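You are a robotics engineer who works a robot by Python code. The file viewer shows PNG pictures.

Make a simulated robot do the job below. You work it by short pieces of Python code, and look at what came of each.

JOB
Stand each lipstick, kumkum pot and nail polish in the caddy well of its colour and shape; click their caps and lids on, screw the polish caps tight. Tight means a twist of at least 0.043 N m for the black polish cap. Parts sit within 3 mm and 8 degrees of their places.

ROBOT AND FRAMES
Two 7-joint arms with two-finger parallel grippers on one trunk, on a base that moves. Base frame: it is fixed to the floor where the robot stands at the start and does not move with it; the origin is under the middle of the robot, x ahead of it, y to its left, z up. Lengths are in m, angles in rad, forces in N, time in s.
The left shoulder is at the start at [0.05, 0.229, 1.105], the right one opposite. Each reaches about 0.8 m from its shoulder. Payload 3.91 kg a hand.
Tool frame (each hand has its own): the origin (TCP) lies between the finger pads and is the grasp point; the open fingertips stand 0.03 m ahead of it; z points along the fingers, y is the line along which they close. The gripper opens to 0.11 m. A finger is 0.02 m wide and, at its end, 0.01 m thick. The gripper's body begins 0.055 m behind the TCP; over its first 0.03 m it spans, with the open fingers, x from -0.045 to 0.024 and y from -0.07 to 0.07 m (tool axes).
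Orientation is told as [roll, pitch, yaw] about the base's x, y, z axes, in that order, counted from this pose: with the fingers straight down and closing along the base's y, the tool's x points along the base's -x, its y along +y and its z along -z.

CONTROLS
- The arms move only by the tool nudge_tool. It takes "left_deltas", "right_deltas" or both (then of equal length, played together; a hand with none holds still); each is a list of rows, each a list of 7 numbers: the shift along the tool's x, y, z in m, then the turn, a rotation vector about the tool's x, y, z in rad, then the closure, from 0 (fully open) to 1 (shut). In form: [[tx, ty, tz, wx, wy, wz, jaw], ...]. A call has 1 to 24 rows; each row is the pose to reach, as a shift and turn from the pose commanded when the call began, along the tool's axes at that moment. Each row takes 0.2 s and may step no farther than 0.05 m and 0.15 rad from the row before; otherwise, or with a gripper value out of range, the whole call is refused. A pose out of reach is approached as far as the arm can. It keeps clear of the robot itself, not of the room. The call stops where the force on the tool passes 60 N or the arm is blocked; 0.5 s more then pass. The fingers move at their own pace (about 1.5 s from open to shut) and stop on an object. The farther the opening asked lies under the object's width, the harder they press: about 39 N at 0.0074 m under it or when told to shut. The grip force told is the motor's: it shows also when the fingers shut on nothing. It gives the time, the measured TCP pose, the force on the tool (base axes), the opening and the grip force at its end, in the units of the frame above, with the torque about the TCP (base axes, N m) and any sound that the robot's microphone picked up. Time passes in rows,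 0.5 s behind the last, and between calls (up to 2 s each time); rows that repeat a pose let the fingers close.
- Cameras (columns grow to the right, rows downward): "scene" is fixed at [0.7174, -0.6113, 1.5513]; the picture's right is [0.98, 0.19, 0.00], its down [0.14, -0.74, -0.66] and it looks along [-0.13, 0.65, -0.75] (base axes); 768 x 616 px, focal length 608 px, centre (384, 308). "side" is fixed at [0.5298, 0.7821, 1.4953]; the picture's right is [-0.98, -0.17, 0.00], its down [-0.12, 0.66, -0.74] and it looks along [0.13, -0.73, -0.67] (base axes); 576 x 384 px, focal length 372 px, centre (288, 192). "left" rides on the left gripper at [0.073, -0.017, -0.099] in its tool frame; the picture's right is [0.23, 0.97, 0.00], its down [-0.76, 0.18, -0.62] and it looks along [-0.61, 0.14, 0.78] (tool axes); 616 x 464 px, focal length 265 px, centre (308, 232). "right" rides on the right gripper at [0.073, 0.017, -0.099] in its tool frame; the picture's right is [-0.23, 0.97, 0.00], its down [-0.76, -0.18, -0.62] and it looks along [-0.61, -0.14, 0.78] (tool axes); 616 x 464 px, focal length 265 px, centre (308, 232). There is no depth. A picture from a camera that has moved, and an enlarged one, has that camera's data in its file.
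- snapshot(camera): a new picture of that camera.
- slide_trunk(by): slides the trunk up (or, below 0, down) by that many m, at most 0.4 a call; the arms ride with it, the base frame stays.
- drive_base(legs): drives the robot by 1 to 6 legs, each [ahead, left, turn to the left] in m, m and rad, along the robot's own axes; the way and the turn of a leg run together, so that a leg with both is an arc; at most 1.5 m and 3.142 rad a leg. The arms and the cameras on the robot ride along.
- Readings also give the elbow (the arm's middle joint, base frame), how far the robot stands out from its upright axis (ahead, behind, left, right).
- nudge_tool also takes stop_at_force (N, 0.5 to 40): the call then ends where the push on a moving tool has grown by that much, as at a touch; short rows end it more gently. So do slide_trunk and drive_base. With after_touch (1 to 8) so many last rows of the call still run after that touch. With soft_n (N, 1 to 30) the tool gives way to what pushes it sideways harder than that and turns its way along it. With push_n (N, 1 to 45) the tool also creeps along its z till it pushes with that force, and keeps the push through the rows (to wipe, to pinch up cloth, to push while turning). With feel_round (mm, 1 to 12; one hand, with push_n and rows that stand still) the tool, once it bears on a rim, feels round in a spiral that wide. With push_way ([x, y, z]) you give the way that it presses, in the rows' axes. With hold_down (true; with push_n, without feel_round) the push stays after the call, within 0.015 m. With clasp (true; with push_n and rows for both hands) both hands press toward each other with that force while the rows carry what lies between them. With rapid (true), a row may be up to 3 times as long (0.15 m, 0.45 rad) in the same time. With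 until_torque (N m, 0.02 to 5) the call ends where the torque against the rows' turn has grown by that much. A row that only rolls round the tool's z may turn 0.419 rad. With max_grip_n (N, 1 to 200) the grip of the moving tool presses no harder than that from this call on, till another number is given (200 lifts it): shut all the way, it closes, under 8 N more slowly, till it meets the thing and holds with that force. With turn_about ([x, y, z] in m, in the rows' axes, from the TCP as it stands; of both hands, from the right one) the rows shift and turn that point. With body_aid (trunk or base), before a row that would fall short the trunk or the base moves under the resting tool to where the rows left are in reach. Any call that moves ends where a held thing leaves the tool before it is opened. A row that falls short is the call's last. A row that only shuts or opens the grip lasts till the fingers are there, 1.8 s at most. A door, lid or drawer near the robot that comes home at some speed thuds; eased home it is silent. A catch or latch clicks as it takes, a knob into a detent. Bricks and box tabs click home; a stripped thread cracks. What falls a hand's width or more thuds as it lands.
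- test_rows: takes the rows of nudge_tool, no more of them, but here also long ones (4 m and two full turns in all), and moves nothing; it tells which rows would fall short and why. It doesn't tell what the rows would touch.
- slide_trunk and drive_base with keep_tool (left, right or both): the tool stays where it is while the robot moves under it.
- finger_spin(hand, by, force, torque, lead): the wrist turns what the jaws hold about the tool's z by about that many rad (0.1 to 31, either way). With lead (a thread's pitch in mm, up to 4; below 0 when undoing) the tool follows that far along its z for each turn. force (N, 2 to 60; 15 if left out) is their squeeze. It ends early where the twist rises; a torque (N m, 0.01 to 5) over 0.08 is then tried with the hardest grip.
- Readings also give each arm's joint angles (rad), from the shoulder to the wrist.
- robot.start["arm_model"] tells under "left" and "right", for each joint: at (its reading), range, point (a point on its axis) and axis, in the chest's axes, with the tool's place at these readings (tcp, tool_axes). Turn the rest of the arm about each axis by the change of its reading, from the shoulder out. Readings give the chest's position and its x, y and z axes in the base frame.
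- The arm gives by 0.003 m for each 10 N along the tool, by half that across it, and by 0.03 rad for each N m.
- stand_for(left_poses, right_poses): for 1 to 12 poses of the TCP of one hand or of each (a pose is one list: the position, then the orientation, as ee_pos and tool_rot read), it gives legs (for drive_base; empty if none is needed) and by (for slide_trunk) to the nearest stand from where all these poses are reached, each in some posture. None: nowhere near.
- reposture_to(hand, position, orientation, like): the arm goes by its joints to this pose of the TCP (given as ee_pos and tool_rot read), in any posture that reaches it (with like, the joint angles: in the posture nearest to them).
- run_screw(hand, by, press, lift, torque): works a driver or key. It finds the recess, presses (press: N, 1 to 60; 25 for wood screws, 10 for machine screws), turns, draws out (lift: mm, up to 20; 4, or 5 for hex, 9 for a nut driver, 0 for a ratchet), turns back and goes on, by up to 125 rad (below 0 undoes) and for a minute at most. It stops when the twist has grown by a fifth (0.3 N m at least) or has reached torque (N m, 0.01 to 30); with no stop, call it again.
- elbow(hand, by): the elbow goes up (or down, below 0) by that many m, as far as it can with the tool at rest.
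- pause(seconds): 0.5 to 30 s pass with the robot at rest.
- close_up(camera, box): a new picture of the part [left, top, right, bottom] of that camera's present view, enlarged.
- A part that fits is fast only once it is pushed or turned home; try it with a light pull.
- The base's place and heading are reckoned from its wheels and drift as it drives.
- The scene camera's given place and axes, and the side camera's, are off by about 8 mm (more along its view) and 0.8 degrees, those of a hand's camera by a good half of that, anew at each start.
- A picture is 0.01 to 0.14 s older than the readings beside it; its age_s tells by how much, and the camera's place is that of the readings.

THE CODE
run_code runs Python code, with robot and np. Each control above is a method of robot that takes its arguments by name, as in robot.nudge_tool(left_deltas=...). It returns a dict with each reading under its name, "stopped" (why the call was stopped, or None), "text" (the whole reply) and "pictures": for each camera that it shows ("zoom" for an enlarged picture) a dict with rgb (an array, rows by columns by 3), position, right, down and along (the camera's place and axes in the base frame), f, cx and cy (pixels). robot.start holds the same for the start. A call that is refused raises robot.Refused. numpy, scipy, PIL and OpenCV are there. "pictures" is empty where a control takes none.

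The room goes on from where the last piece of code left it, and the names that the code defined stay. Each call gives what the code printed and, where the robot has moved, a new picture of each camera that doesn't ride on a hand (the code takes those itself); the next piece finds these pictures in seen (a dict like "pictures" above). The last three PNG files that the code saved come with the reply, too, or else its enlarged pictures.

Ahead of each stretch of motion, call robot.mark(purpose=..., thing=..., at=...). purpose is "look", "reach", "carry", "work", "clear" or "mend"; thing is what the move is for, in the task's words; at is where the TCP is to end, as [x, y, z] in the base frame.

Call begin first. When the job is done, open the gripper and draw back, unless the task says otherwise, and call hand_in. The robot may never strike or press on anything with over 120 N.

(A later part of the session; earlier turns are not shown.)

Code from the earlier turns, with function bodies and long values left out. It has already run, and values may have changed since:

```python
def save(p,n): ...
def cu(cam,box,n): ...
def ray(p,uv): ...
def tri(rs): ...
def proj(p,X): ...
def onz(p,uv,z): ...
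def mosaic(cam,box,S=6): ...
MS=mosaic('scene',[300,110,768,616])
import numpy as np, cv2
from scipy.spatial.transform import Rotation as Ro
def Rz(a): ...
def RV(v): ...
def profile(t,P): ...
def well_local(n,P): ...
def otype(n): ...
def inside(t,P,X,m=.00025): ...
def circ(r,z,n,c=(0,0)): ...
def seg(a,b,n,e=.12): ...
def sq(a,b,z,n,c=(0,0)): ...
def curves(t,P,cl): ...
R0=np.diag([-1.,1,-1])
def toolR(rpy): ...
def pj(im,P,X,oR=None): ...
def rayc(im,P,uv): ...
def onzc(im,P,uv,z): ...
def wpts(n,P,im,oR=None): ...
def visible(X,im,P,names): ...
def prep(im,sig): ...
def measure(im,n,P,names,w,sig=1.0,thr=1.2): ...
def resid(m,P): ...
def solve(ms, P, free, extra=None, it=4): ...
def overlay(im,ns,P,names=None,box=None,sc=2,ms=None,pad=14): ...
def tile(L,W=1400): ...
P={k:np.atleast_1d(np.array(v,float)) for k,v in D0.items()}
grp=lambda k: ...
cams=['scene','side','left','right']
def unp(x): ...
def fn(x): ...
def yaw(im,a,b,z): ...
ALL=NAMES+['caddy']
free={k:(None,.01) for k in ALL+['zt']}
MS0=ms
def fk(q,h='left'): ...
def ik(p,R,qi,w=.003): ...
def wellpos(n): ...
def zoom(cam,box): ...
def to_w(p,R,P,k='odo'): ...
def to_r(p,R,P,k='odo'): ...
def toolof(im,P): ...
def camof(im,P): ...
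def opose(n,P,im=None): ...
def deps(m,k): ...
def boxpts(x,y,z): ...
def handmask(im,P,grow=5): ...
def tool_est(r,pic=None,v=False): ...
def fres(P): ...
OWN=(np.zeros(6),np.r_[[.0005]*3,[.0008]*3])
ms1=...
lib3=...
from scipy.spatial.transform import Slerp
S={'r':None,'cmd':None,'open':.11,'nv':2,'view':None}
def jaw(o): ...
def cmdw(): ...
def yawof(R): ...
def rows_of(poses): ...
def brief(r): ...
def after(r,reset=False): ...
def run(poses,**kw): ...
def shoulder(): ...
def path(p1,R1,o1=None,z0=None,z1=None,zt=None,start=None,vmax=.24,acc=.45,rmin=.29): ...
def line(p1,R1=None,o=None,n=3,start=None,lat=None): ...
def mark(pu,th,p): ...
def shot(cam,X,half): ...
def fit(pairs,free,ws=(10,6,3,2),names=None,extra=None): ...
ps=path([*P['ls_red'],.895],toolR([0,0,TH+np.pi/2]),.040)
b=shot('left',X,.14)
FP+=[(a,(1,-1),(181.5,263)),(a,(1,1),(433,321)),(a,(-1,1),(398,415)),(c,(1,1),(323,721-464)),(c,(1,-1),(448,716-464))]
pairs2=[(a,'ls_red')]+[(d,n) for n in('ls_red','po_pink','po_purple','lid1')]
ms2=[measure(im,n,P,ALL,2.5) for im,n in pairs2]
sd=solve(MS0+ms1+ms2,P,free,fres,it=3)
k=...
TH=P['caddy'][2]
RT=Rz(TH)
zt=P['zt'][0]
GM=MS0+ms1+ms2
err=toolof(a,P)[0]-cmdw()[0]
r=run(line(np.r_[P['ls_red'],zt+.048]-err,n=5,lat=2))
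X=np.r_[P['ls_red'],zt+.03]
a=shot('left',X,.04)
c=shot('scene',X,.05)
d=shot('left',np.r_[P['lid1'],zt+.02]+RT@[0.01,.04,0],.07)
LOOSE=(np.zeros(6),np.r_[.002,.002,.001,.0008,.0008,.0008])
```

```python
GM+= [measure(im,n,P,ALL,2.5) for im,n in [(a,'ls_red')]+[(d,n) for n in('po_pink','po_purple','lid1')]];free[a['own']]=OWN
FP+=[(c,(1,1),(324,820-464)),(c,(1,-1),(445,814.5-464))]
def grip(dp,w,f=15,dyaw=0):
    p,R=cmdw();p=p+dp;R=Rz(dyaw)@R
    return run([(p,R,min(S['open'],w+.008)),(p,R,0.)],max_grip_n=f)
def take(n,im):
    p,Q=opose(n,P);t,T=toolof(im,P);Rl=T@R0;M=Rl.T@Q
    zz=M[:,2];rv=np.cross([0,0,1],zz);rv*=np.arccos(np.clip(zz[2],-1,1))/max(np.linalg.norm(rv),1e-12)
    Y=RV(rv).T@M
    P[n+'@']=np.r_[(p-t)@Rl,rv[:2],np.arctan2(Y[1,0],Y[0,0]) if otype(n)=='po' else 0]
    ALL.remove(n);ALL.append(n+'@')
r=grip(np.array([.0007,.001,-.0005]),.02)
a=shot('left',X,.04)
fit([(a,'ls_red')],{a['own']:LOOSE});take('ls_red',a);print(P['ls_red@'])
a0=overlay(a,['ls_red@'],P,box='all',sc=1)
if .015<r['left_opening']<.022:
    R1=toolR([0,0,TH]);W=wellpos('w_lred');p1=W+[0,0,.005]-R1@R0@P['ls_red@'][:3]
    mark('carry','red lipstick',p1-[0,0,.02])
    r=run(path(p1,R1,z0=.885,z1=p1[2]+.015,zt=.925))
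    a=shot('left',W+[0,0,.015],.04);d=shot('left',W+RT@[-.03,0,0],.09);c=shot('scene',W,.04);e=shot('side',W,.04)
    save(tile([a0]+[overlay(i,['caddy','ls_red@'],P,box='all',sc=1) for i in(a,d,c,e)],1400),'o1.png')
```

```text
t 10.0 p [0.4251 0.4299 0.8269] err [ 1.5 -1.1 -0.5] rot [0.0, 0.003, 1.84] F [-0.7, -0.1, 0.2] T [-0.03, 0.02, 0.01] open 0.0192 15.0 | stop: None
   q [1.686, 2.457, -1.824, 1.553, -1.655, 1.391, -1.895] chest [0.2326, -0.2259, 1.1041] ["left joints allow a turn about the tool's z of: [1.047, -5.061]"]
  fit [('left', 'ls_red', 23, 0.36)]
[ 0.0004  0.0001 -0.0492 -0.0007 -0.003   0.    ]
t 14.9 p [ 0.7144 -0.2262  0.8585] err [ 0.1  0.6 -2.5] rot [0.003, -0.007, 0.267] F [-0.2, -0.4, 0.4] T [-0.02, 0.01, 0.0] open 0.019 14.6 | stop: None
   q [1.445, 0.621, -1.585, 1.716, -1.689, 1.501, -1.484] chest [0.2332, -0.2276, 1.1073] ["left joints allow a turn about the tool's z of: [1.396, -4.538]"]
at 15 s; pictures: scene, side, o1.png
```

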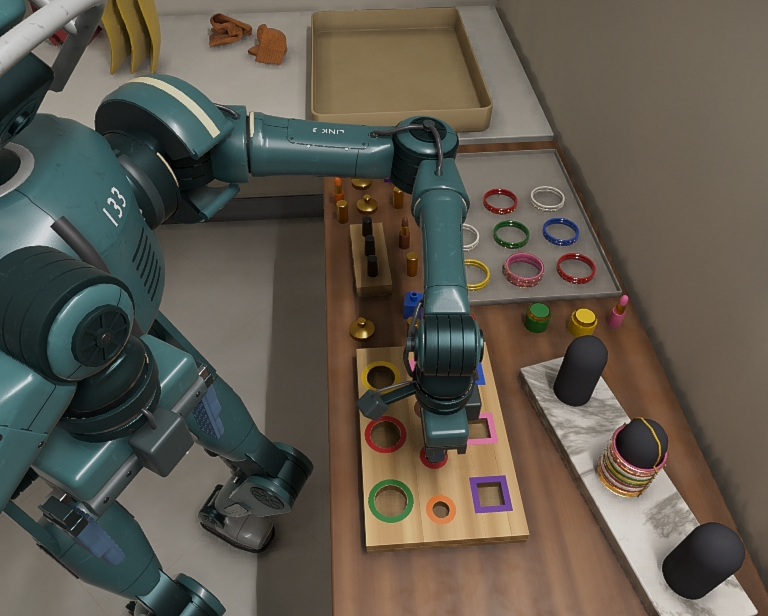

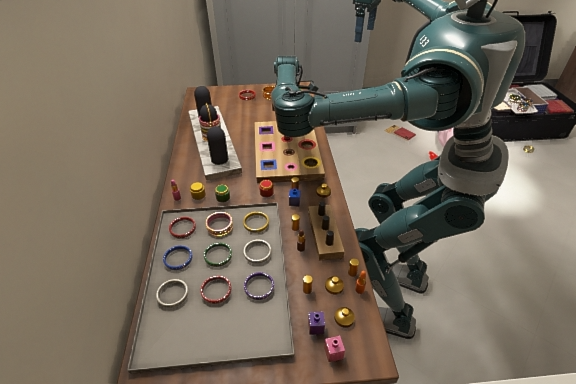

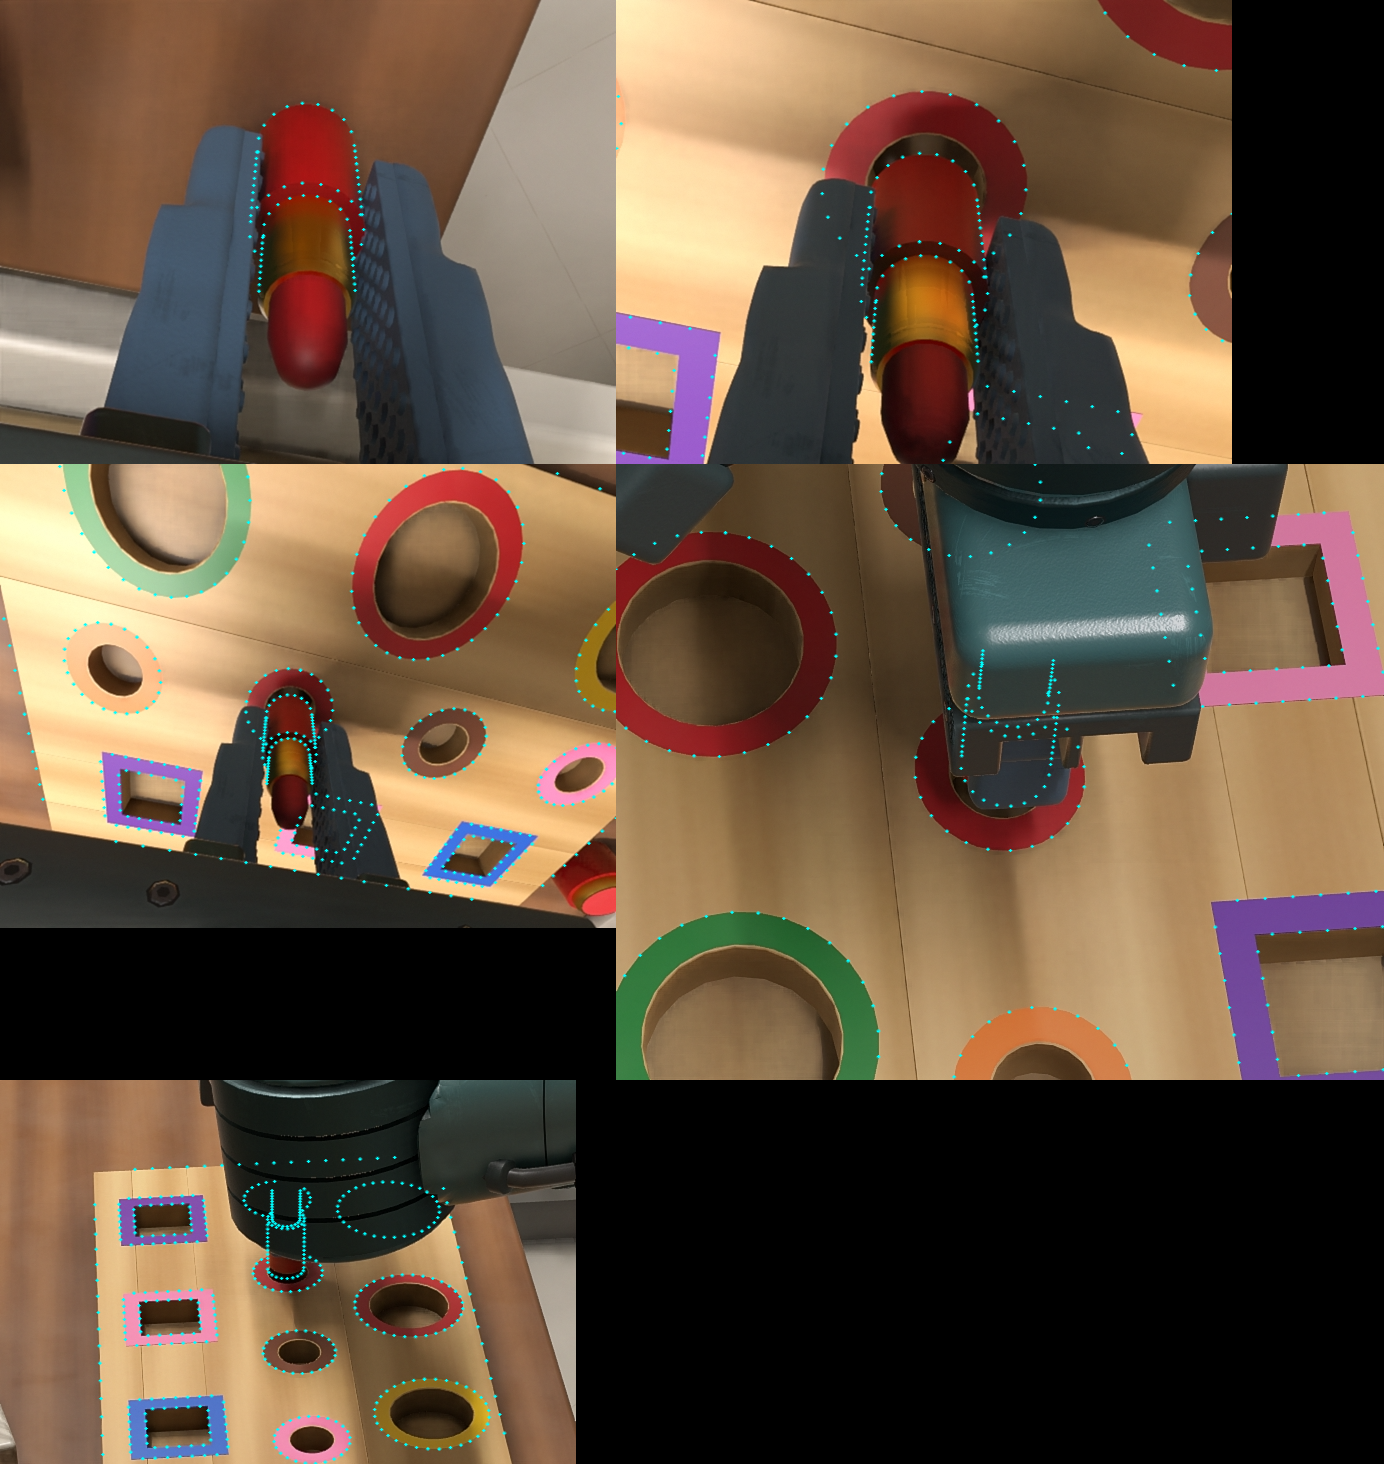

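```python
_measure=measure
def handvis(X,im,P,m=.0003):
    o,_=camof(im,P);p,R=toolof(im,P);A=(X-p)@R;D=(o-p)@R-A;g=im['open']/2+.0006;v=np.ones(len(X),bool)
    B=[((-.024,-.055,-.075),(.024,.055,-.054))]
    for s in(1,-1):B+=[((-.0103,s*g,-.04),(.0103,s*(g+.011),.0303)),((-.011,s*(g+.003),-.06),(.011,s*(g+.016),.008))]
    if im['cam']!='left':B+=[((-.028,-.058,-.12),(.028,.058,-.07)),((-.047,-.04,-.2),(.04,.04,-.075)),((.06,-.04,-.125),(.1,0,-.085))]
    for a,b in B:
        t0=(np.array(a)-A)/D;t1=(np.array(b)-A)/D;lo=np.minimum(t0,t1).max(1);hi=np.maximum(t0,t1).min(1)
        v&=~((lo<hi)&(hi>0)&(lo<1))
    return v
def measure(im,n,P,names,w,**k):
    if 'tool' in im and n!='caddy' and im.get('odo') and np.linalg.norm((opose(n,P,im)[0]-toolof(im,P)[0])[:2])<.025:
        mk=im.get('mask');im['mask']=im.get('mask2');m=_measure(im,n,P,names,w,**k);im['mask']=mk
        hv=handvis(wpts(n,P,im)[0],im,P);s=hv[m['v']];m['v']=m['v']&hv;m['N']=m['N'][s];m['pt']=m['pt'][s];return m
    return _measure(im,n,P,names,w,**k)
n='ls_red@'
ms,sd=fit([(a,'caddy'),(d,'caddy'),(a,n)],{a['own']:LOOSE,n:(P[n].copy(),np.r_[.0005,.0005,.0003,.01,.01,0])},ws=(6,3,2))
print(P[a['own']],P[n],sd)
off=opose(n,P,a)[0]-W;print('off',off*1e3)
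GM+=ms[:2];free[a['own']]=OWN
# well sizes
for uv in[(642,585),(843,580)]:print((onzc(c,P,(uv[0]-616,uv[1]),W[2])-wellpos('w_green'))@RT)
for uv in[(425,693),(525,693)]:print((onzc(MS,P,np.array(uv)+[0,0],W[2])-onzc(MS,P,(475,693),W[2]))@RT)
p,R=cmdw()
if np.linalg.norm(off[:2])<.004:
    q=p-np.r_[off[:2],0]
    ps=[(q-[0,0,.0005],R,0.)]+[(q-[0,0,z],R,0.) for z in np.r_[np.linspace(.004,off[2]+.012,3),off[2]+np.array([.014,.016,.018])]]
    r=run(ps,stop_at_force=3)
    a=shot('left',W+[0,0,.005],.04);d=shot('left',W+RT@[-.03,0,0],.09);e=shot('side',W,.04)
    ms,sd=fit([(a,'caddy'),(d,'caddy')],{a['own']:LOOSE},ws=(6,3,2));print('off',(opose(n,P,a)[0]-W)*1e3)
    save(tile([overlay(i,['caddy',n],P,box='all',sc=1) for i in(a,e)],1400),'o1.png')
```

```text
fit [('left', 'caddy', 37, 0.18), ('left', 'caddy', 245, 0.16), ('left', 'ls_red@', 61, 0.62)]
[-0.0002 -0.0005  0.0011 -0.0001  0.0002 -0.0006] [ 0.0004  0.0002 -0.0489  0.0052 -0.0104  0.    ] {'v5': array([0.0001, 0.    , 0.0001, 0.0005, 0.0007, 0.0004]), 'ls_red@': array([0.0001, 0.0001, 0.0003, 0.0022, 0.0034, 0.    ])}
off [0.7841 0.1448 3.939 ]
[-0.0213 -0.0005  0.    ]
[ 0.0211 -0.0023  0.    ]
[-0.0153  0.001   0.    ]
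[ 0.0153 -0.001   0.    ]
t 17.4 p [ 0.7145 -0.2269  0.8397] err [0. 0. 0.] rot [-0.001, -0.01, 0.269] F [2.7, 0.8, 0.8] T [0.0, -0.05, -0.01] open 0.019 15.1 | stop: stopped in row 7 (left hand): the force on the tool changed by as much as was asked; the commanded pose now lies on the row's line, as far along as the tool got
   q [1.422, 0.614, -1.616, 1.709, -1.719, 1.459, -1.477] chest [0.2334, -0.2276, 1.1077] ["left joints allow a turn about the tool's z of: [1.396, -4.538]", "stopped in row 7 (left hand): the force on the tool changed by as much as was asked; the commanded pose now lies on the row's line, as far along as the tool got"]
  fit [('left', 'caddy', 24, 0.16), ('left', 'caddy', 202, 0.14)]
off [ -0.2983  -0.5639 -15.5914]
at 17 s; pictures: scene, side, o1.png
```

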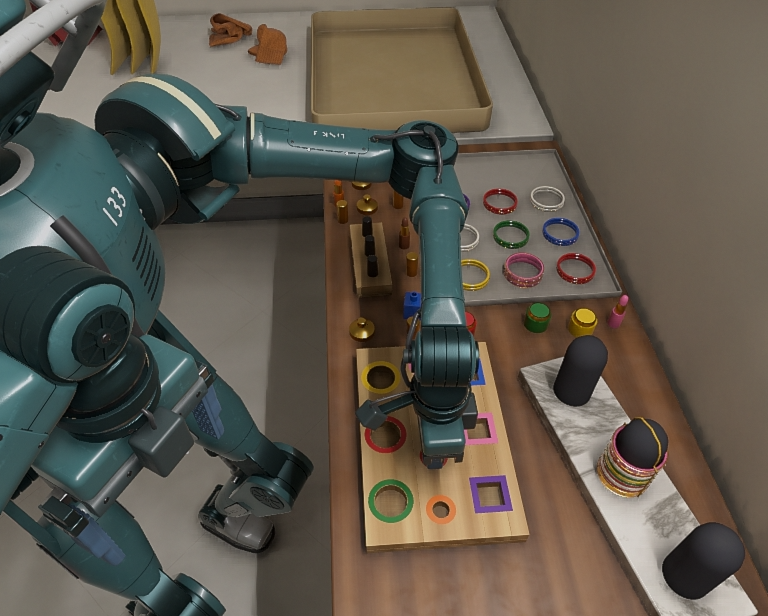

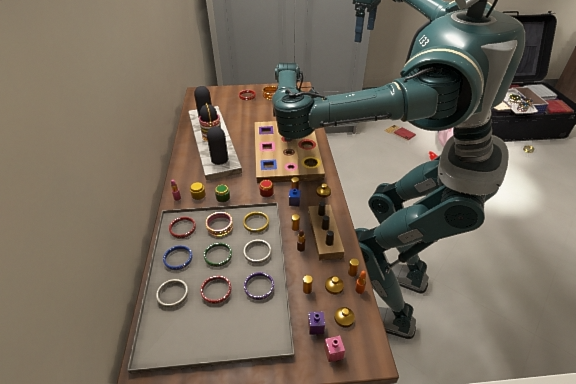

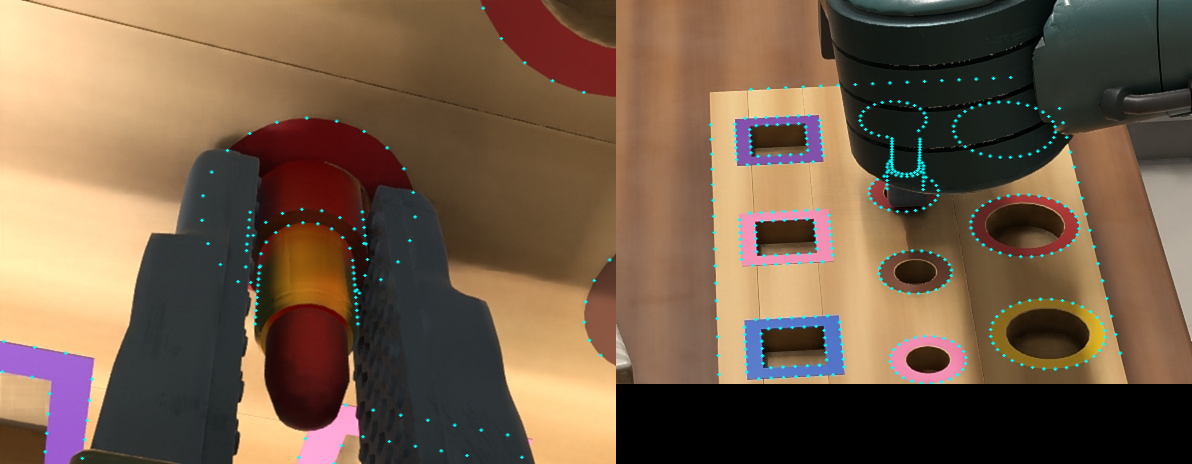

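```python
lib4=r'''
def run(poses,**kw):
    for i in range(0,len(poses),24):
        ch=poses[i:i+24];r=robot.nudge_tool(left_deltas=rows_of(ch),**kw)
        S['cmd']=to_r(np.asarray(ch[-1][0],float),ch[-1][1],P);S['open']=ch[-1][2]
        if r['stopped'] or 'push_n' in kw:
            p=S['cmd'][0].copy();m=np.array(r['left_ee_pos'])
            if np.linalg.norm((p-m)[:2])>.004:S['cmd']=(m,toolR(r['left_tool_rot']))
            else:p[2]=m[2]+.0005-.0003*r['left_ft_force'][2];S['cmd']=(p,S['cmd'][1])
        after(r)
        if r['stopped']:break
    return r
def brief(r):
    p,R=to_w(np.array(r['left_ee_pos']),toolR(r['left_tool_rot']),P)
    print('t',r['clock'],'p',p,'err',np.round((p-cmdw()[0])*1e3,1),'rot',r['left_tool_rot'],'F',r['left_ft_force'],'T',r['left_torque'],'open',r['left_opening'],r['left_grasp_force'])
    print('   q',r['left_joint angles'],'chest',r['chest position'],[l for l in r['text'].split('\n') if l.split(':')[0] not in robot.start and 'allow a turn' not in l])
def drop(n,im):
    p,Q=opose(n+'@',P,im);P[n]=np.r_[p,0,0,np.arctan2(Q[1,0],Q[0,0])];ALL.remove(n+'@');ALL.append(n)
def letgo(n,label,o,im):
    drop(n,im);p,R=cmdw();mark('clear',label,p);return run([(p,R,o)])
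GZ={'ls':.049,'pot':.0485,'po':.049}
WID={'ls':.02,'pot':.04,'po':.03,'cap':.02,'lid':.014,'bk':.018}
def look_pick(n,half=.045,zc=.025):
    X=opose(n,P)[0];a=shot('left',X+[0,0,zc],half)
    fit([(a,n)],{a['own']:(np.r_[0,0,.0007,0,0,0],np.r_[.002,.002,.0004,.0005,.0005,.0005])},ws=(10,6,3,2))
    off=(toolof(a,P)[0]-X);print('  tool-obj',off*1e3,'own',P[a['own']][:3]*1e3);return a,off
def reach(n,label,yaw,o,z0=.895,z1=.888,ztr=.915,pitch=0,dz=0,d=(0,0,0)):
    R=toolR([0,pitch,yaw]);p=opose(n,P)[0]+[0,0,GZ[otype(n)]-.03+dz]-R[:,2]*.03+d
    mark('reach',label,p);r=run(path(p+[0,0,.001],R,o,z0=z0,z1=z1,zt=ztr));assert not r['stopped']
    a,off=look_pick(n);return a,p-toolof(a,P)[0]
def pick(n,dp,f=15,dyaw=0):
    w=WID[otype(n)];r=grip(dp,w,f,dyaw);assert w-.004<r['left_opening']<w+.002
    a,off=look_pick(n);take(n,a);print('  held',P[n+'@']);return a
def look_well(n,w,fitn=True):
    W=wellpos(w);a=shot('left',W+[0,0,.015],.045);d=shot('left',W+RT@[-.01,0,0],.09);n=n+'@'
    fr={a['own']:LOOSE}
    if fitn:fr[n]=(P[n].copy(),np.r_[.0005,.0005,.0002,.004,.004,.01 if n.startswith('po_') else 0])
    ms,sd=fit([(a,'caddy'),(d,'caddy')]+[(a,n)]*fitn,fr,ws=(7,4,2))
    p,Q=opose(n,P,a);off=p-W;print('  obj-well',off*1e3,'axis',Q[:,2],'yaw',np.arctan2(Q[1,0],Q[0,0])-TH,'own',P[a['own']][:3]*1e3,'held',P[n]);return a,d,off
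def carry(n,label,w,yaw,pitch=0,z0=.885,ztr=.93,dz1=.015):
    R1=toolR([0,pitch,yaw]);W=wellpos(w);p1=W+[0,0,.006]-R1@R0@P[n+'@'][:3]
    mark('carry',label,p1-[0,0,.021]);r=run(path(p1,R1,z0=z0,z1=p1[2]+dz1,zt=ztr));assert not r['stopped']
    return look_well(n,w)
def insert(n,w,off,dyaw=0):
    assert np.linalg.norm(off[:2])<.005
    p,R=cmdw();q=p-np.r_[off[:2],0];R=Rz(dyaw)@R
    ps=[(q-[0,0,.0008],R,0.)]+[(q-[0,0,z],R,0.) for z in np.r_[np.linspace(.004,off[2]+.0125,4),off[2]+np.array([.015,.017,.0185])]]
    run(ps,stop_at_force=4);return look_well(n,w,False)
def ov(*ims,name='o1.png',W=1400):save(tile([overlay(i,ALL,P,box='all',sc=1) if isinstance(i,dict) else i for i in ims],W),name)
def ovl(i):return overlay(i,ALL,P,box='all',sc=1)
'''
exec(lib4);open('lib4.py','w').write(lib4)
pc,Rc=to_r(ps[-1][0],ps[-1][1],P);pc[2]=S['cmd'][0][2]+.001;S['cmd']=(pc,Rc)
letgo('ls_red','red lipstick',.034,a)
a,dp=reach('ls_orange','orange lipstick',TH+np.pi/2,.034);print(dp)
c=shot('scene',wellpos('w_lred')+[0,0,.02],.04);e=shot('side',wellpos('w_lred')+[0,0,.02],.04)
def fit_fixed(n,ims):
    fit([(i,n) for i in ims],{n:(P[n].copy(),np.r_[.002,.002,.002,.02,.02,.05 if n.startswith('po_') else 0])},ws=(6,4,2));return P[n]
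print(fit_fixed('ls_red',[c,e])-np.r_[wellpos('w_lred'),0,0,0])
ov(a,c,e)
```

```text
t 17.9 p [ 0.7126 -0.2276  0.8403] err [-0.9 -0.6 -0.4] rot [0.002, 0.002, 0.266] F [1.1, 0.1, 0.7] T [-0.01, -0.02, 0.01] open 0.0338 0.0
   q [1.421, 0.614, -1.614, 1.707, -1.712, 1.459, -1.48] chest [0.2332, -0.2277, 1.1078] ['left_mean force: [0.91, 0.02, -0.01]', 'right_mean force: [-0.2, 0.19, -0.12]']
t 22.1 p [0.4579 0.2917 0.8295] err [ 0.1  0.5 -0.4] rot [0.002, -0.002, 1.834] F [0.2, -0.1, 0.0] T [-0.02, -0.02, 0.01] open 0.0338 0.1
   q [1.463, 2.485, -1.881, 2.096, -1.691, 1.203, -1.396] chest [0.2324, -0.2253, 1.1108] []
  fit [('left', 'ls_orange', 75, 0.65)]
  tool-obj [-0.7377 -1.0415 49.9392] own [-0.6413 -0.9163  0.0936]
[ 0.0007  0.001  -0.0009]
  fit [('scene', 'ls_red', 57, 0.5), ('side', 'ls_red', 57, 0.18)]
[-0.0006 -0.0009 -0.015   0.0055 -0.0043  0.262 ]
at 22 s; pictures: scene, side, o1.png
```

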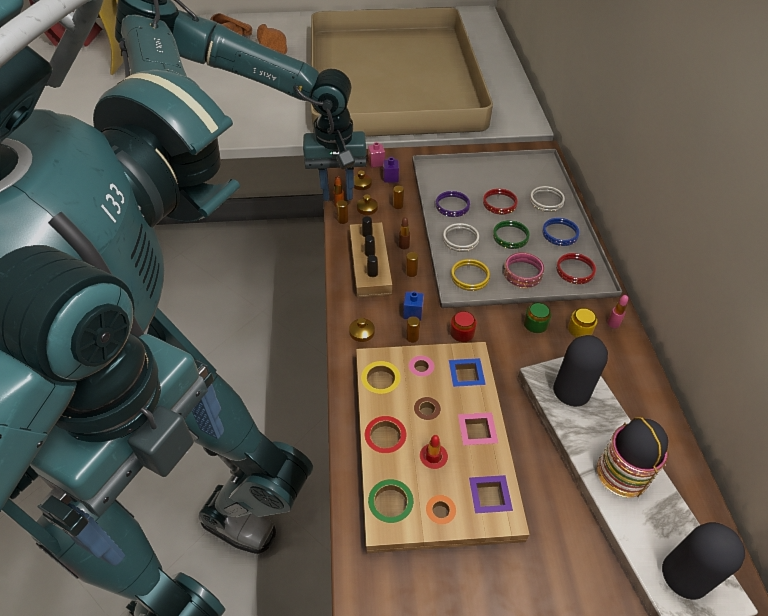

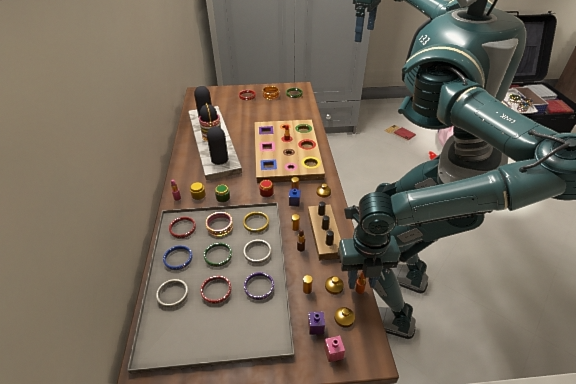

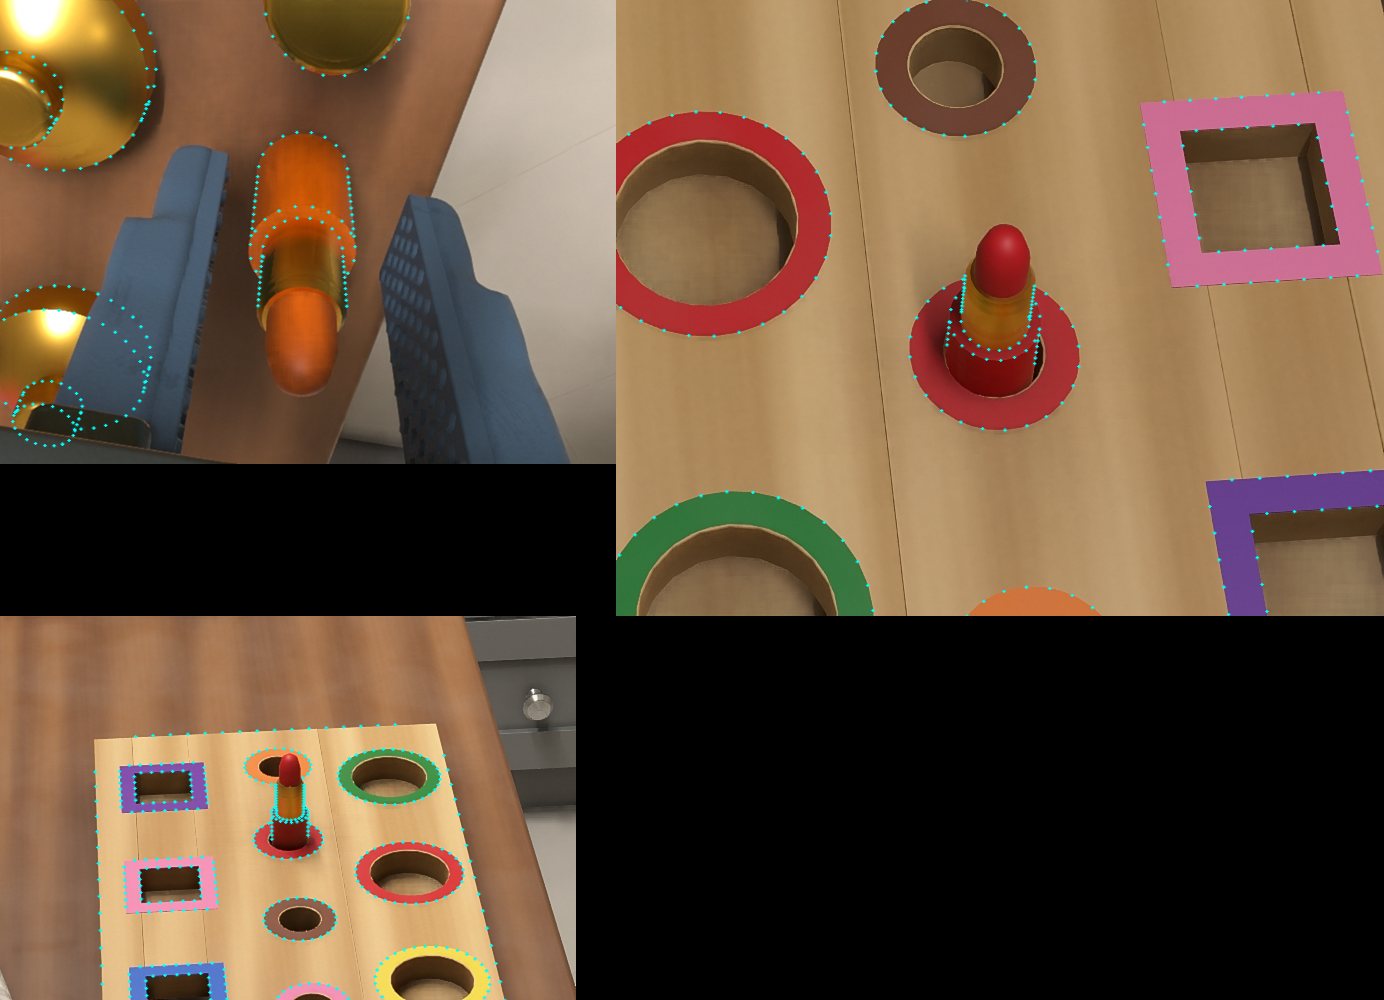

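```python
n='ls_orange';w='w_lorange'
a=pick(n,dp);i0=ovl(a)
a,d,off=carry(n,'orange lipstick',w,TH,z0=.9);i1=ovl(a)
a,d,off=insert(n,w,off)
ov(i0,i1,a,d)
```

```text
t 23.3 p [0.4584 0.2919 0.8278] err [-0.1 -0.4 -1.2] rot [0.002, -0.002, 1.834] F [-0.1, 0.4, 0.0] T [-0.01, 0.0, -0.01] open 0.0189 13.8
   q [1.424, 2.47, -1.876, 2.091, -1.672, 1.171, -1.393] chest [0.2333, -0.2258, 1.1104] []
  fit [('left', 'ls_orange', 40, 1.48)]
  tool-obj [ 0.9854  0.0178 48.4229] own [-0.0343 -0.4699  0.4395]
  held [ 0.0001  0.0009 -0.0484 -0.0014  0.0018  0.    ]
t 27.9 p [ 0.7337 -0.297   0.8603] err [-0.1  2.1 -1. ] rot [-0.003, 0.003, 0.27] F [0.0, -0.1, 0.1] T [0.03, 0.01, 0.01] open 0.0189 13.2
   q [1.323, 0.374, -1.391, 1.45, -1.808, 1.625, -1.531] chest [0.2327, -0.2268, 1.1069] []
  fit [('left', 'caddy', 42, 0.15), ('left', 'caddy', 140, 0.2), ('left', 'ls_orange@', 54, 0.93)]
  obj-well [ 0.0495 -0.3729  5.2752] axis [-0.002   0.0099  0.9999] yaw 0.004751183644968238 own [-0.4068 -1.019   0.457 ] held [ 0.0005  0.0002 -0.0485 -0.007  -0.0009  0.    ]
t 30.3 p [ 0.735  -0.2982  0.8399] err [ 1.3  0.6 -0.2] rot [-0.004, -0.001, 0.27] F [-0.1, 1.2, 1.1] T [0.01, -0.03, 0.02] open 0.0189 12.2
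   q [1.295, 0.368, -1.412, 1.433, -1.834, 1.588, -1.539] chest [0.2327, -0.2267, 1.1068] ["stopped in row 8 (left hand): the force on the tool changed by as much as was asked; the commanded pose now lies on the row's line, as far along as the tool got"]
  fit [('left', 'caddy', 43, 0.17), ('left', 'caddy', 113, 0.24)]
  obj-well [  0.5476  -0.8256 -14.9449] axis [-0.0045  0.0102  0.9999] yaw 0.005133685525339937 own [-0.7219 -0.6364  0.5173] held [ 0.0005  0.0002 -0.0485 -0.007  -0.0009  0.    ]
at 30 s; pictures: scene, side, o1.png
```

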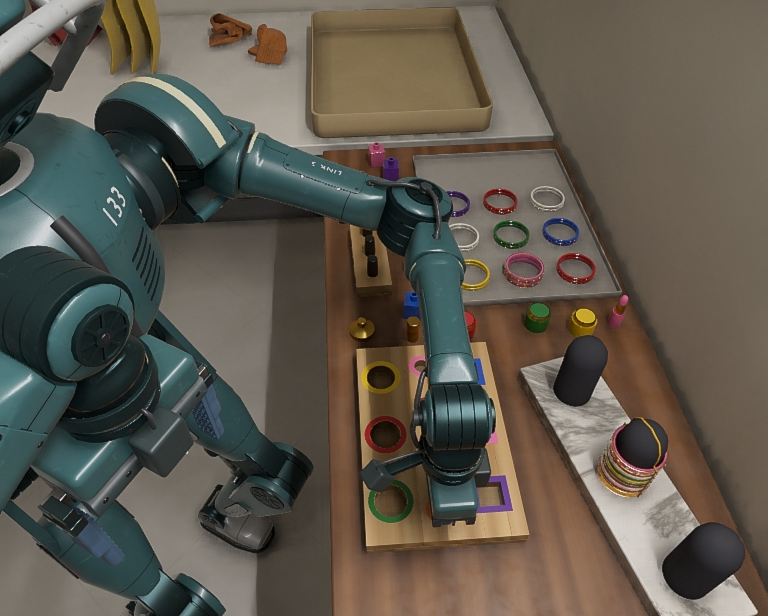

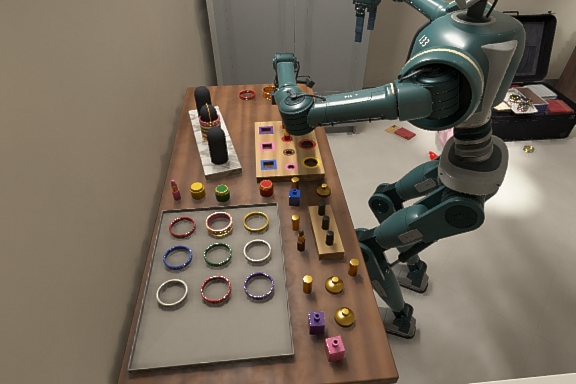

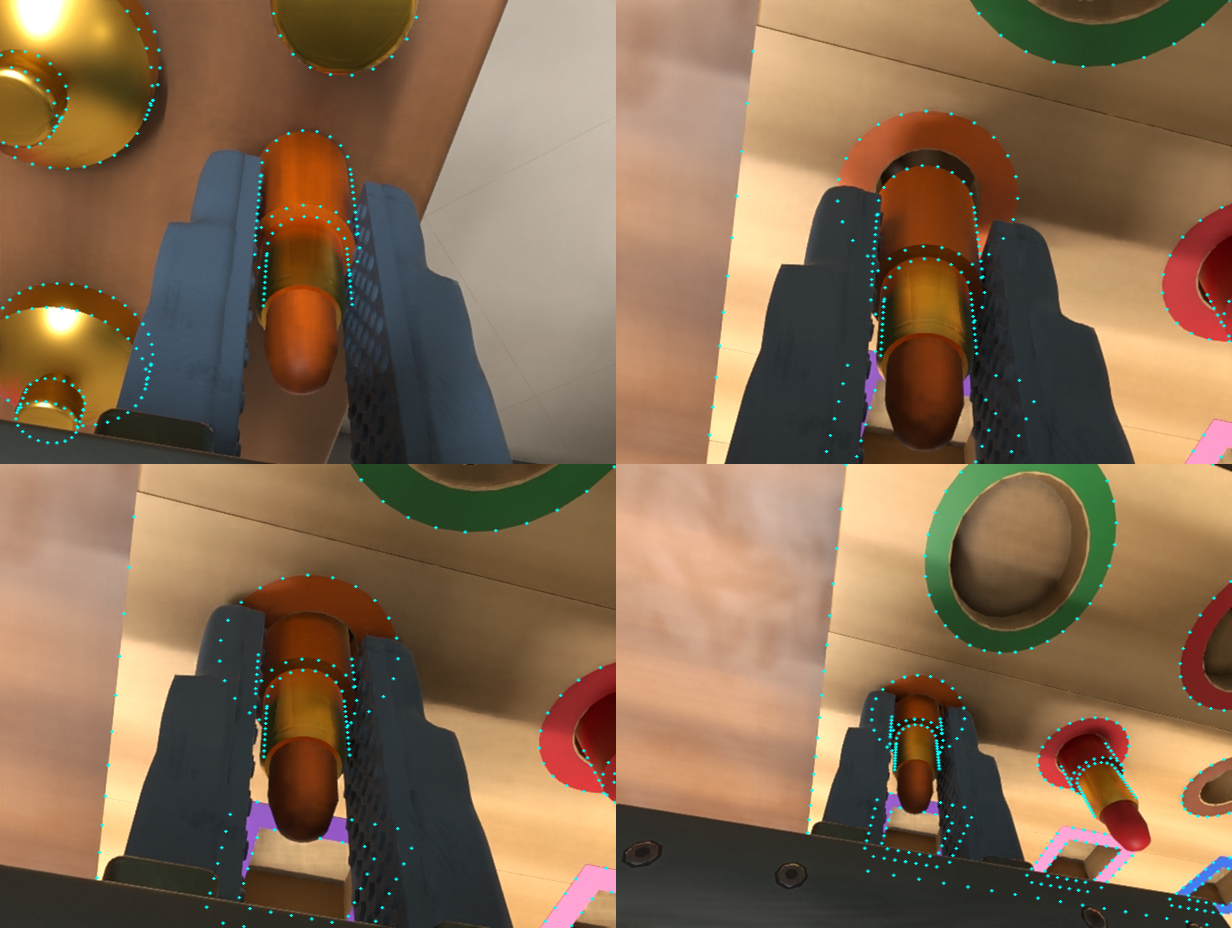

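```python
_take=take
def take(n,im):
    _take(n,im);P[n+'@'][1]=.0001;P[n+'@'][3]=0
    if otype(n)=='po':P[n+'@'][5]=0
letgo(n,'orange lipstick',.034,a)
n='ls_brown';w='w_lbrown'
a,dp=reach(n,'brown lipstick',TH+.3,.034,z1=.88);print(dp);assert np.linalg.norm(dp)<.004
a=pick(n,dp);i0=ovl(a)
a,d,off=carry(n,'brown lipstick',w,TH,z0=.875,ztr=.915);i1=ovl(a)
a,d,off=insert(n,w,off)
ov(i0,i1,a,d)
```

```text
t 30.8 p [ 0.735  -0.2982  0.8399] err [ 1.3  0.6 -0.2] rot [-0.004, -0.001, 0.27] F [-0.4, -0.4, -0.5] T [0.01, 0.02, -0.01] open 0.0339 0.0
   q [1.295, 0.368, -1.412, 1.433, -1.834, 1.588, -1.538] chest [0.2327, -0.2267, 1.1069] ['left_mean force: [-0.42, 0.01, -0.14]', 'right_mean force: [0.25, 0.05, 0.03]']
t 34.8 p [0.6038 0.1968 0.8277] err [ 0.2 -1.1 -2.2] rot [-0.003, -0.001, 0.562] F [0.4, -0.4, -0.4] T [0.03, -0.01, -0.02] open 0.0339 0.2
   q [1.126, 1.946, -1.574, 2.066, -1.63, 1.126, -2.154] chest [0.2326, -0.2263, 1.1077] []
  fit [('left', 'ls_brown', 75, 0.44)]
  tool-obj [-0.0428 -1.8355 48.6101] own [ 0.1214 -0.7088  0.2813]
[0.     0.0018 0.0004]
t 36.1 p [0.6039 0.1978 0.8279] err [ 0.3 -2.  -2.4] rot [-0.001, -0.001, 0.563] F [-0.7, -0.4, -0.2] T [0.01, -0.01, -0.02] open 0.0188 13.9
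   q [1.124, 1.948, -1.576, 2.061, -1.627, 1.124, -2.161] chest [0.2326, -0.2264, 1.1077] []
  fit [('left', 'ls_brown', 61, 0.62)]
  tool-obj [ 0.3328  0.1836 48.5113] own [ 0.0376 -0.4927  0.3006]
  held [-0.0004  0.0001 -0.0485  0.      0.0003  0.    ]
t 39.3 p [ 0.6978 -0.1555  0.8594] err [ 1.7 -0.4 -2. ] rot [-0.002, 0.0, 0.269] F [-0.2, -0.4, 0.2] T [-0.01, -0.02, 0.0] open 0.0188 13.3
   q [1.215, 0.838, -1.318, 1.918, -1.798, 1.634, -1.541] chest [0.2326, -0.2263, 1.1078] []
  fit [('left', 'caddy', 55, 0.2), ('left', 'caddy', 160, 0.18), ('left', 'ls_brown@', 60, 0.54)]
  obj-well [ 0.7191 -2.3082  4.7687] axis [-0.0033  0.0006  1.    ] yaw 0.0024604257763710113 own [-0.7315 -1.1757  0.0441] held [-0.0003  0.     -0.0484  0.0009 -0.0035  0.    ]
t 41.6 p [ 0.6954 -0.1535  0.8394] err [ 0.1 -0.7 -0.4] rot [-0.002, 0.0, 0.267] F [1.0, 0.2, 0.2] T [0.02, 0.01, -0.01] open 0.0188 13.2
   q [1.178, 0.846, -1.337, 1.913, -1.834, 1.593, -1.55] chest [0.2326, -0.2263, 1.1078] ["stopped in row 8 (left hand): the force on the tool changed by as much as was asked; the commanded pose now lies on the row's line, as far along as the tool got"]
  fit [('left', 'caddy', 45, 0.19), ('left', 'caddy', 129, 0.18)]
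  obj-well [ -0.6989   0.9623 -15.0501] axis [-0.0029 -0.0003  1.    ] yaw 0.002122130815450207 own [-0.0821 -0.5941  1.0635] held [-0.0003  0.     -0.0484  0.0009 -0.0035  0.    ]
at 42 s; pictures: scene, side, o1.png
```

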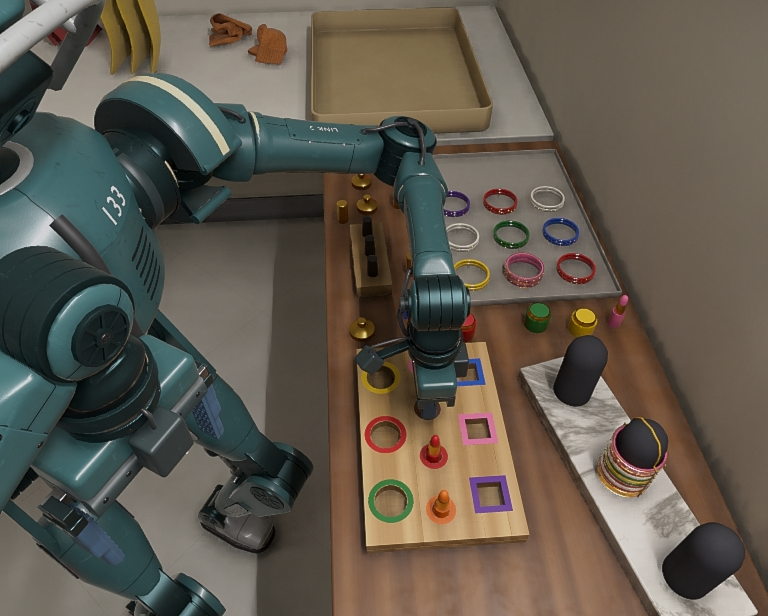

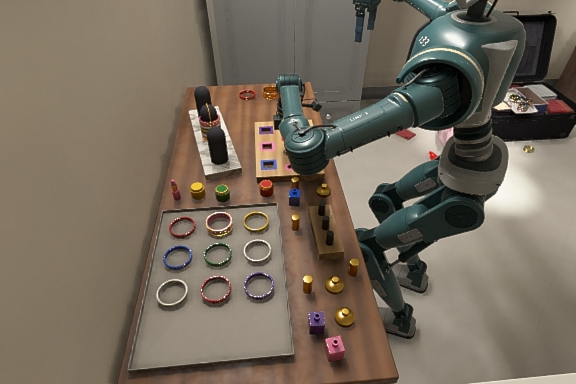

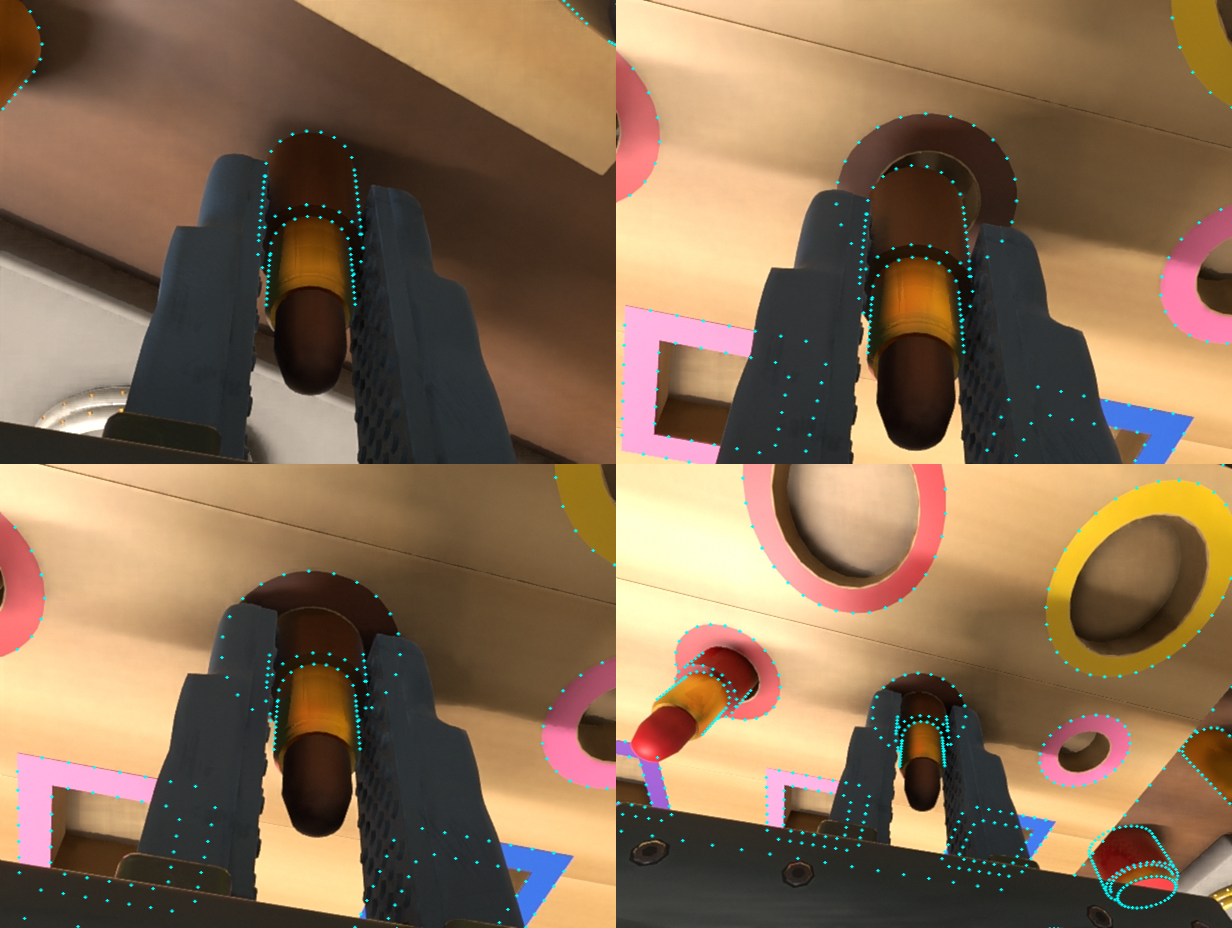

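```python
print(S['r']['left_elbow'])
exec(lib3[lib3.index('def path('):lib3.index('def line(')].replace('rmin=.29)','rmin=.29,side=(0,0))').replace('c=xy+nn*bow*','c=xy+(nn*bow+np.array(side[:2]))*'))
def obstacles():
    O=[]
    for n in ALL:
        if n=='caddy' or n.endswith('@'):continue
        p=opose(n,P)[0];t=otype(n)
        for r_,h_ in {'ls':[(.01,.032),(.0076,.068)],'cap':[(.0102,.042)],'pot':[(.02,.034)],'lid':[(.0205,.014),(.0072,.028)],'bk':[(.0094,.036)],'po':[(.02,.035),(.0065,.047)]}[t]:O.append((n,p[0],p[1],r_,p[2]+h_))
    for u,v in((.846,-.310),(.877,-.445)):O.append(('peg',*(RT@[u,v,0])[:2],.03 if v>-.4 else .04,.925))
    return O
def gridbox(a,b,st=.005):
    return np.stack(np.meshgrid(*[np.linspace(x,y,max(2,int(abs(y-x)/st)+1)) for x,y in zip(a,b)]),-1).reshape(-1,3)
BODY=np.vstack([gridbox((-.045,-.06,-.085),(.026,.06,-.054),.01),gridbox((.055,-.045,-.13),(.105,.005,-.08),.01)])
def clearance(ps,skip=()):
    O=[o for o in obstacles() if o[0] not in skip];A=np.array([o[1:] for o in O]);best=np.full(len(O),9.);prev=(*cmdw(),S['open']);umax=0
    held=[n for n in ALL if n.endswith('@')]
    for cur in ps:
        sl=Slerp([0,1],Ro.from_matrix([prev[1],cur[1]]))
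        for s in(.25,.5,.75,1):
            p=prev[0]+(cur[0]-prev[0])*s;R=sl(s).as_matrix();g=(WID[otype(held[0])] if held else cur[2])/2
            X=np.vstack([BODY]+[b for sg in(1,-1) for b in(gridbox((-.01,sg*g,0),(.01,sg*(g+.011),.03)),gridbox((-.011,sg*g,-.054),(.011,sg*(g+.017),.008)))])@R.T+p
            if held:
                q,Q=opose(held[0],P,{'tool':(p,R)});t=otype(held[0]);X=np.vstack([X,circ({'ls':.01,'cap':.01,'pot':.02,'lid':.0205,'bk':.0094,'po':.021}[t],0,16)[0]@Q.T+q]+([q-[0,0,.024]] if t=='bk' else []))
            dr=np.linalg.norm(X[:,None,:2]-A[None,:,:2],axis=2)-A[:,2];dz=X[:,2,None]-A[:,3]
            best=np.minimum(best,(np.hypot(np.maximum(dr,0),np.maximum(dz,0))+np.minimum(np.maximum(dr,dz),0)).min(0));umax=max(umax,(X@RT)[:,0].max())
        prev=cur
    i=np.argsort(best)[:4];print('  clear',len(ps),[(O[k][0],round(float(best[k])*1e3,1)) for k in i],'umax',round(umax,3));return best.min()
sv=(list(ALL),S['open']);drop('ls_brown',a);S['open']=.034
R=toolR([0,-.3,TH]);p=np.r_[P['ls_pink'],zt+.023]-R[:,2]*.03+RT@[.0015,0,0]
ps=path(p,R,.034,z0=.895,z1=.882,zt=.915,side=RT@[-.01,.02,0]);clearance(ps)
print(robot.test_rows(left_deltas=rows_of(ps))['text'])
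ALL[:]=sv[0];S['open']=sv[1]
```

```text
[0.6075, 0.1306, 1.0274]
  clear 14 [('ls_brown', 5.8), ('ls_brown', 6.1), ('ls_pink', 7.0), ('ls_pink', 9.4)] umax 0.98
every row is in reach
at 42 s; pictures: scene, side
```

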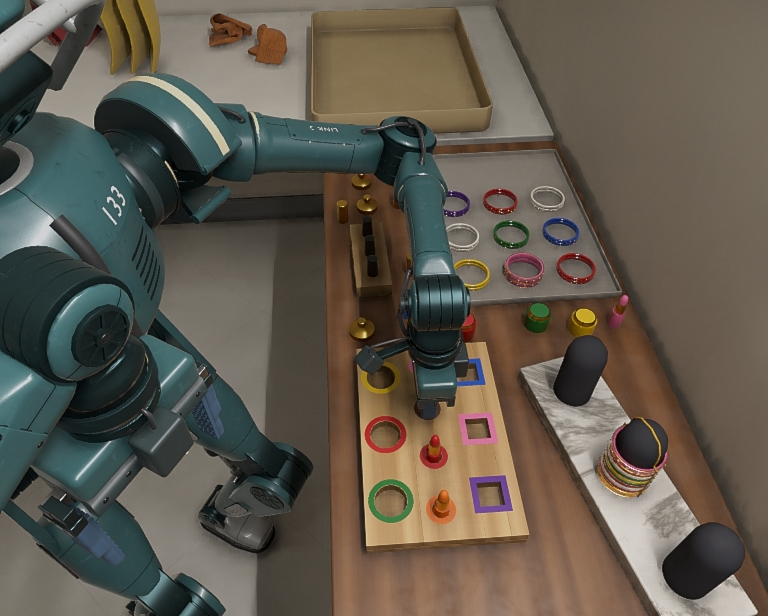

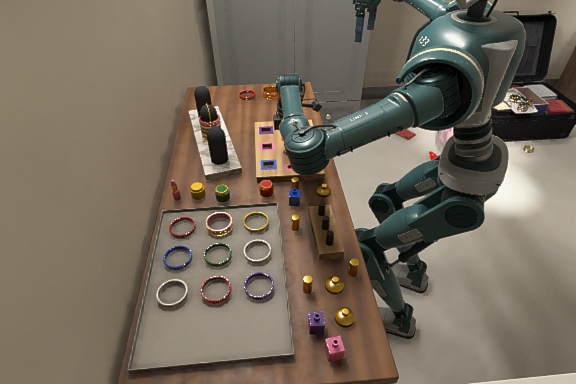

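```python
letgo('ls_brown','brown lipstick',.034,a)
n='ls_pink';w='w_lpink'
assert clearance(ps,skip=('ls_brown','ls_pink'))>.012
mark('reach','pink lipstick',p);r=run(ps);print(r['left_elbow'])
a,off=look_pick(n);dp=p-[0,0,.001]-toolof(a,P)[0];print(dp)
X=np.r_[P[n],zt+.04];c=shot('scene',X,.07);e=shot('side',X,.07)
ov(a,c,e)
```

```text
t 42.1 p [ 0.6954 -0.1534  0.8393] err [ 0.1 -0.6 -0.5] rot [0.0, 0.0, 0.269] F [0.2, 0.6, 0.1] T [-0.01, 0.02, 0.03] open 0.0339 0.1
   q [1.178, 0.846, -1.337, 1.913, -1.834, 1.593, -1.55] chest [0.2326, -0.2263, 1.1078] ['left_mean force: [0.12, 0.0, 0.15]', 'right_mean force: [0.03, 0.03, 0.15]']
  clear 14 [('pot_yellow', 24.3), ('peg', 33.2), ('ls_red', 34.8), ('ls_red', 35.5)] umax 0.98
t 45.4 p [0.9644 0.0787 0.8333] err [-0.9  1.1  1.7] rot [-0.004, -0.305, 0.266] F [-0.4, -0.1, 1.0] T [0.03, -0.04, -0.02] open 0.0339 0.2
   q [1.26, 0.799, -1.246, 0.78, -1.944, 1.222, -2.597] chest [0.2317, -0.2269, 1.1069] []
[0.6162, 0.1175, 1.0422]
  fit [('left', 'ls_pink', 16, 1.12)]
  tool-obj [-7.1037 -0.2029 54.4666] own [0.697  0.6837 0.6773]
[-0.     -0.0017 -0.0038]
at 45 s; pictures: scene, side, o1.png
```

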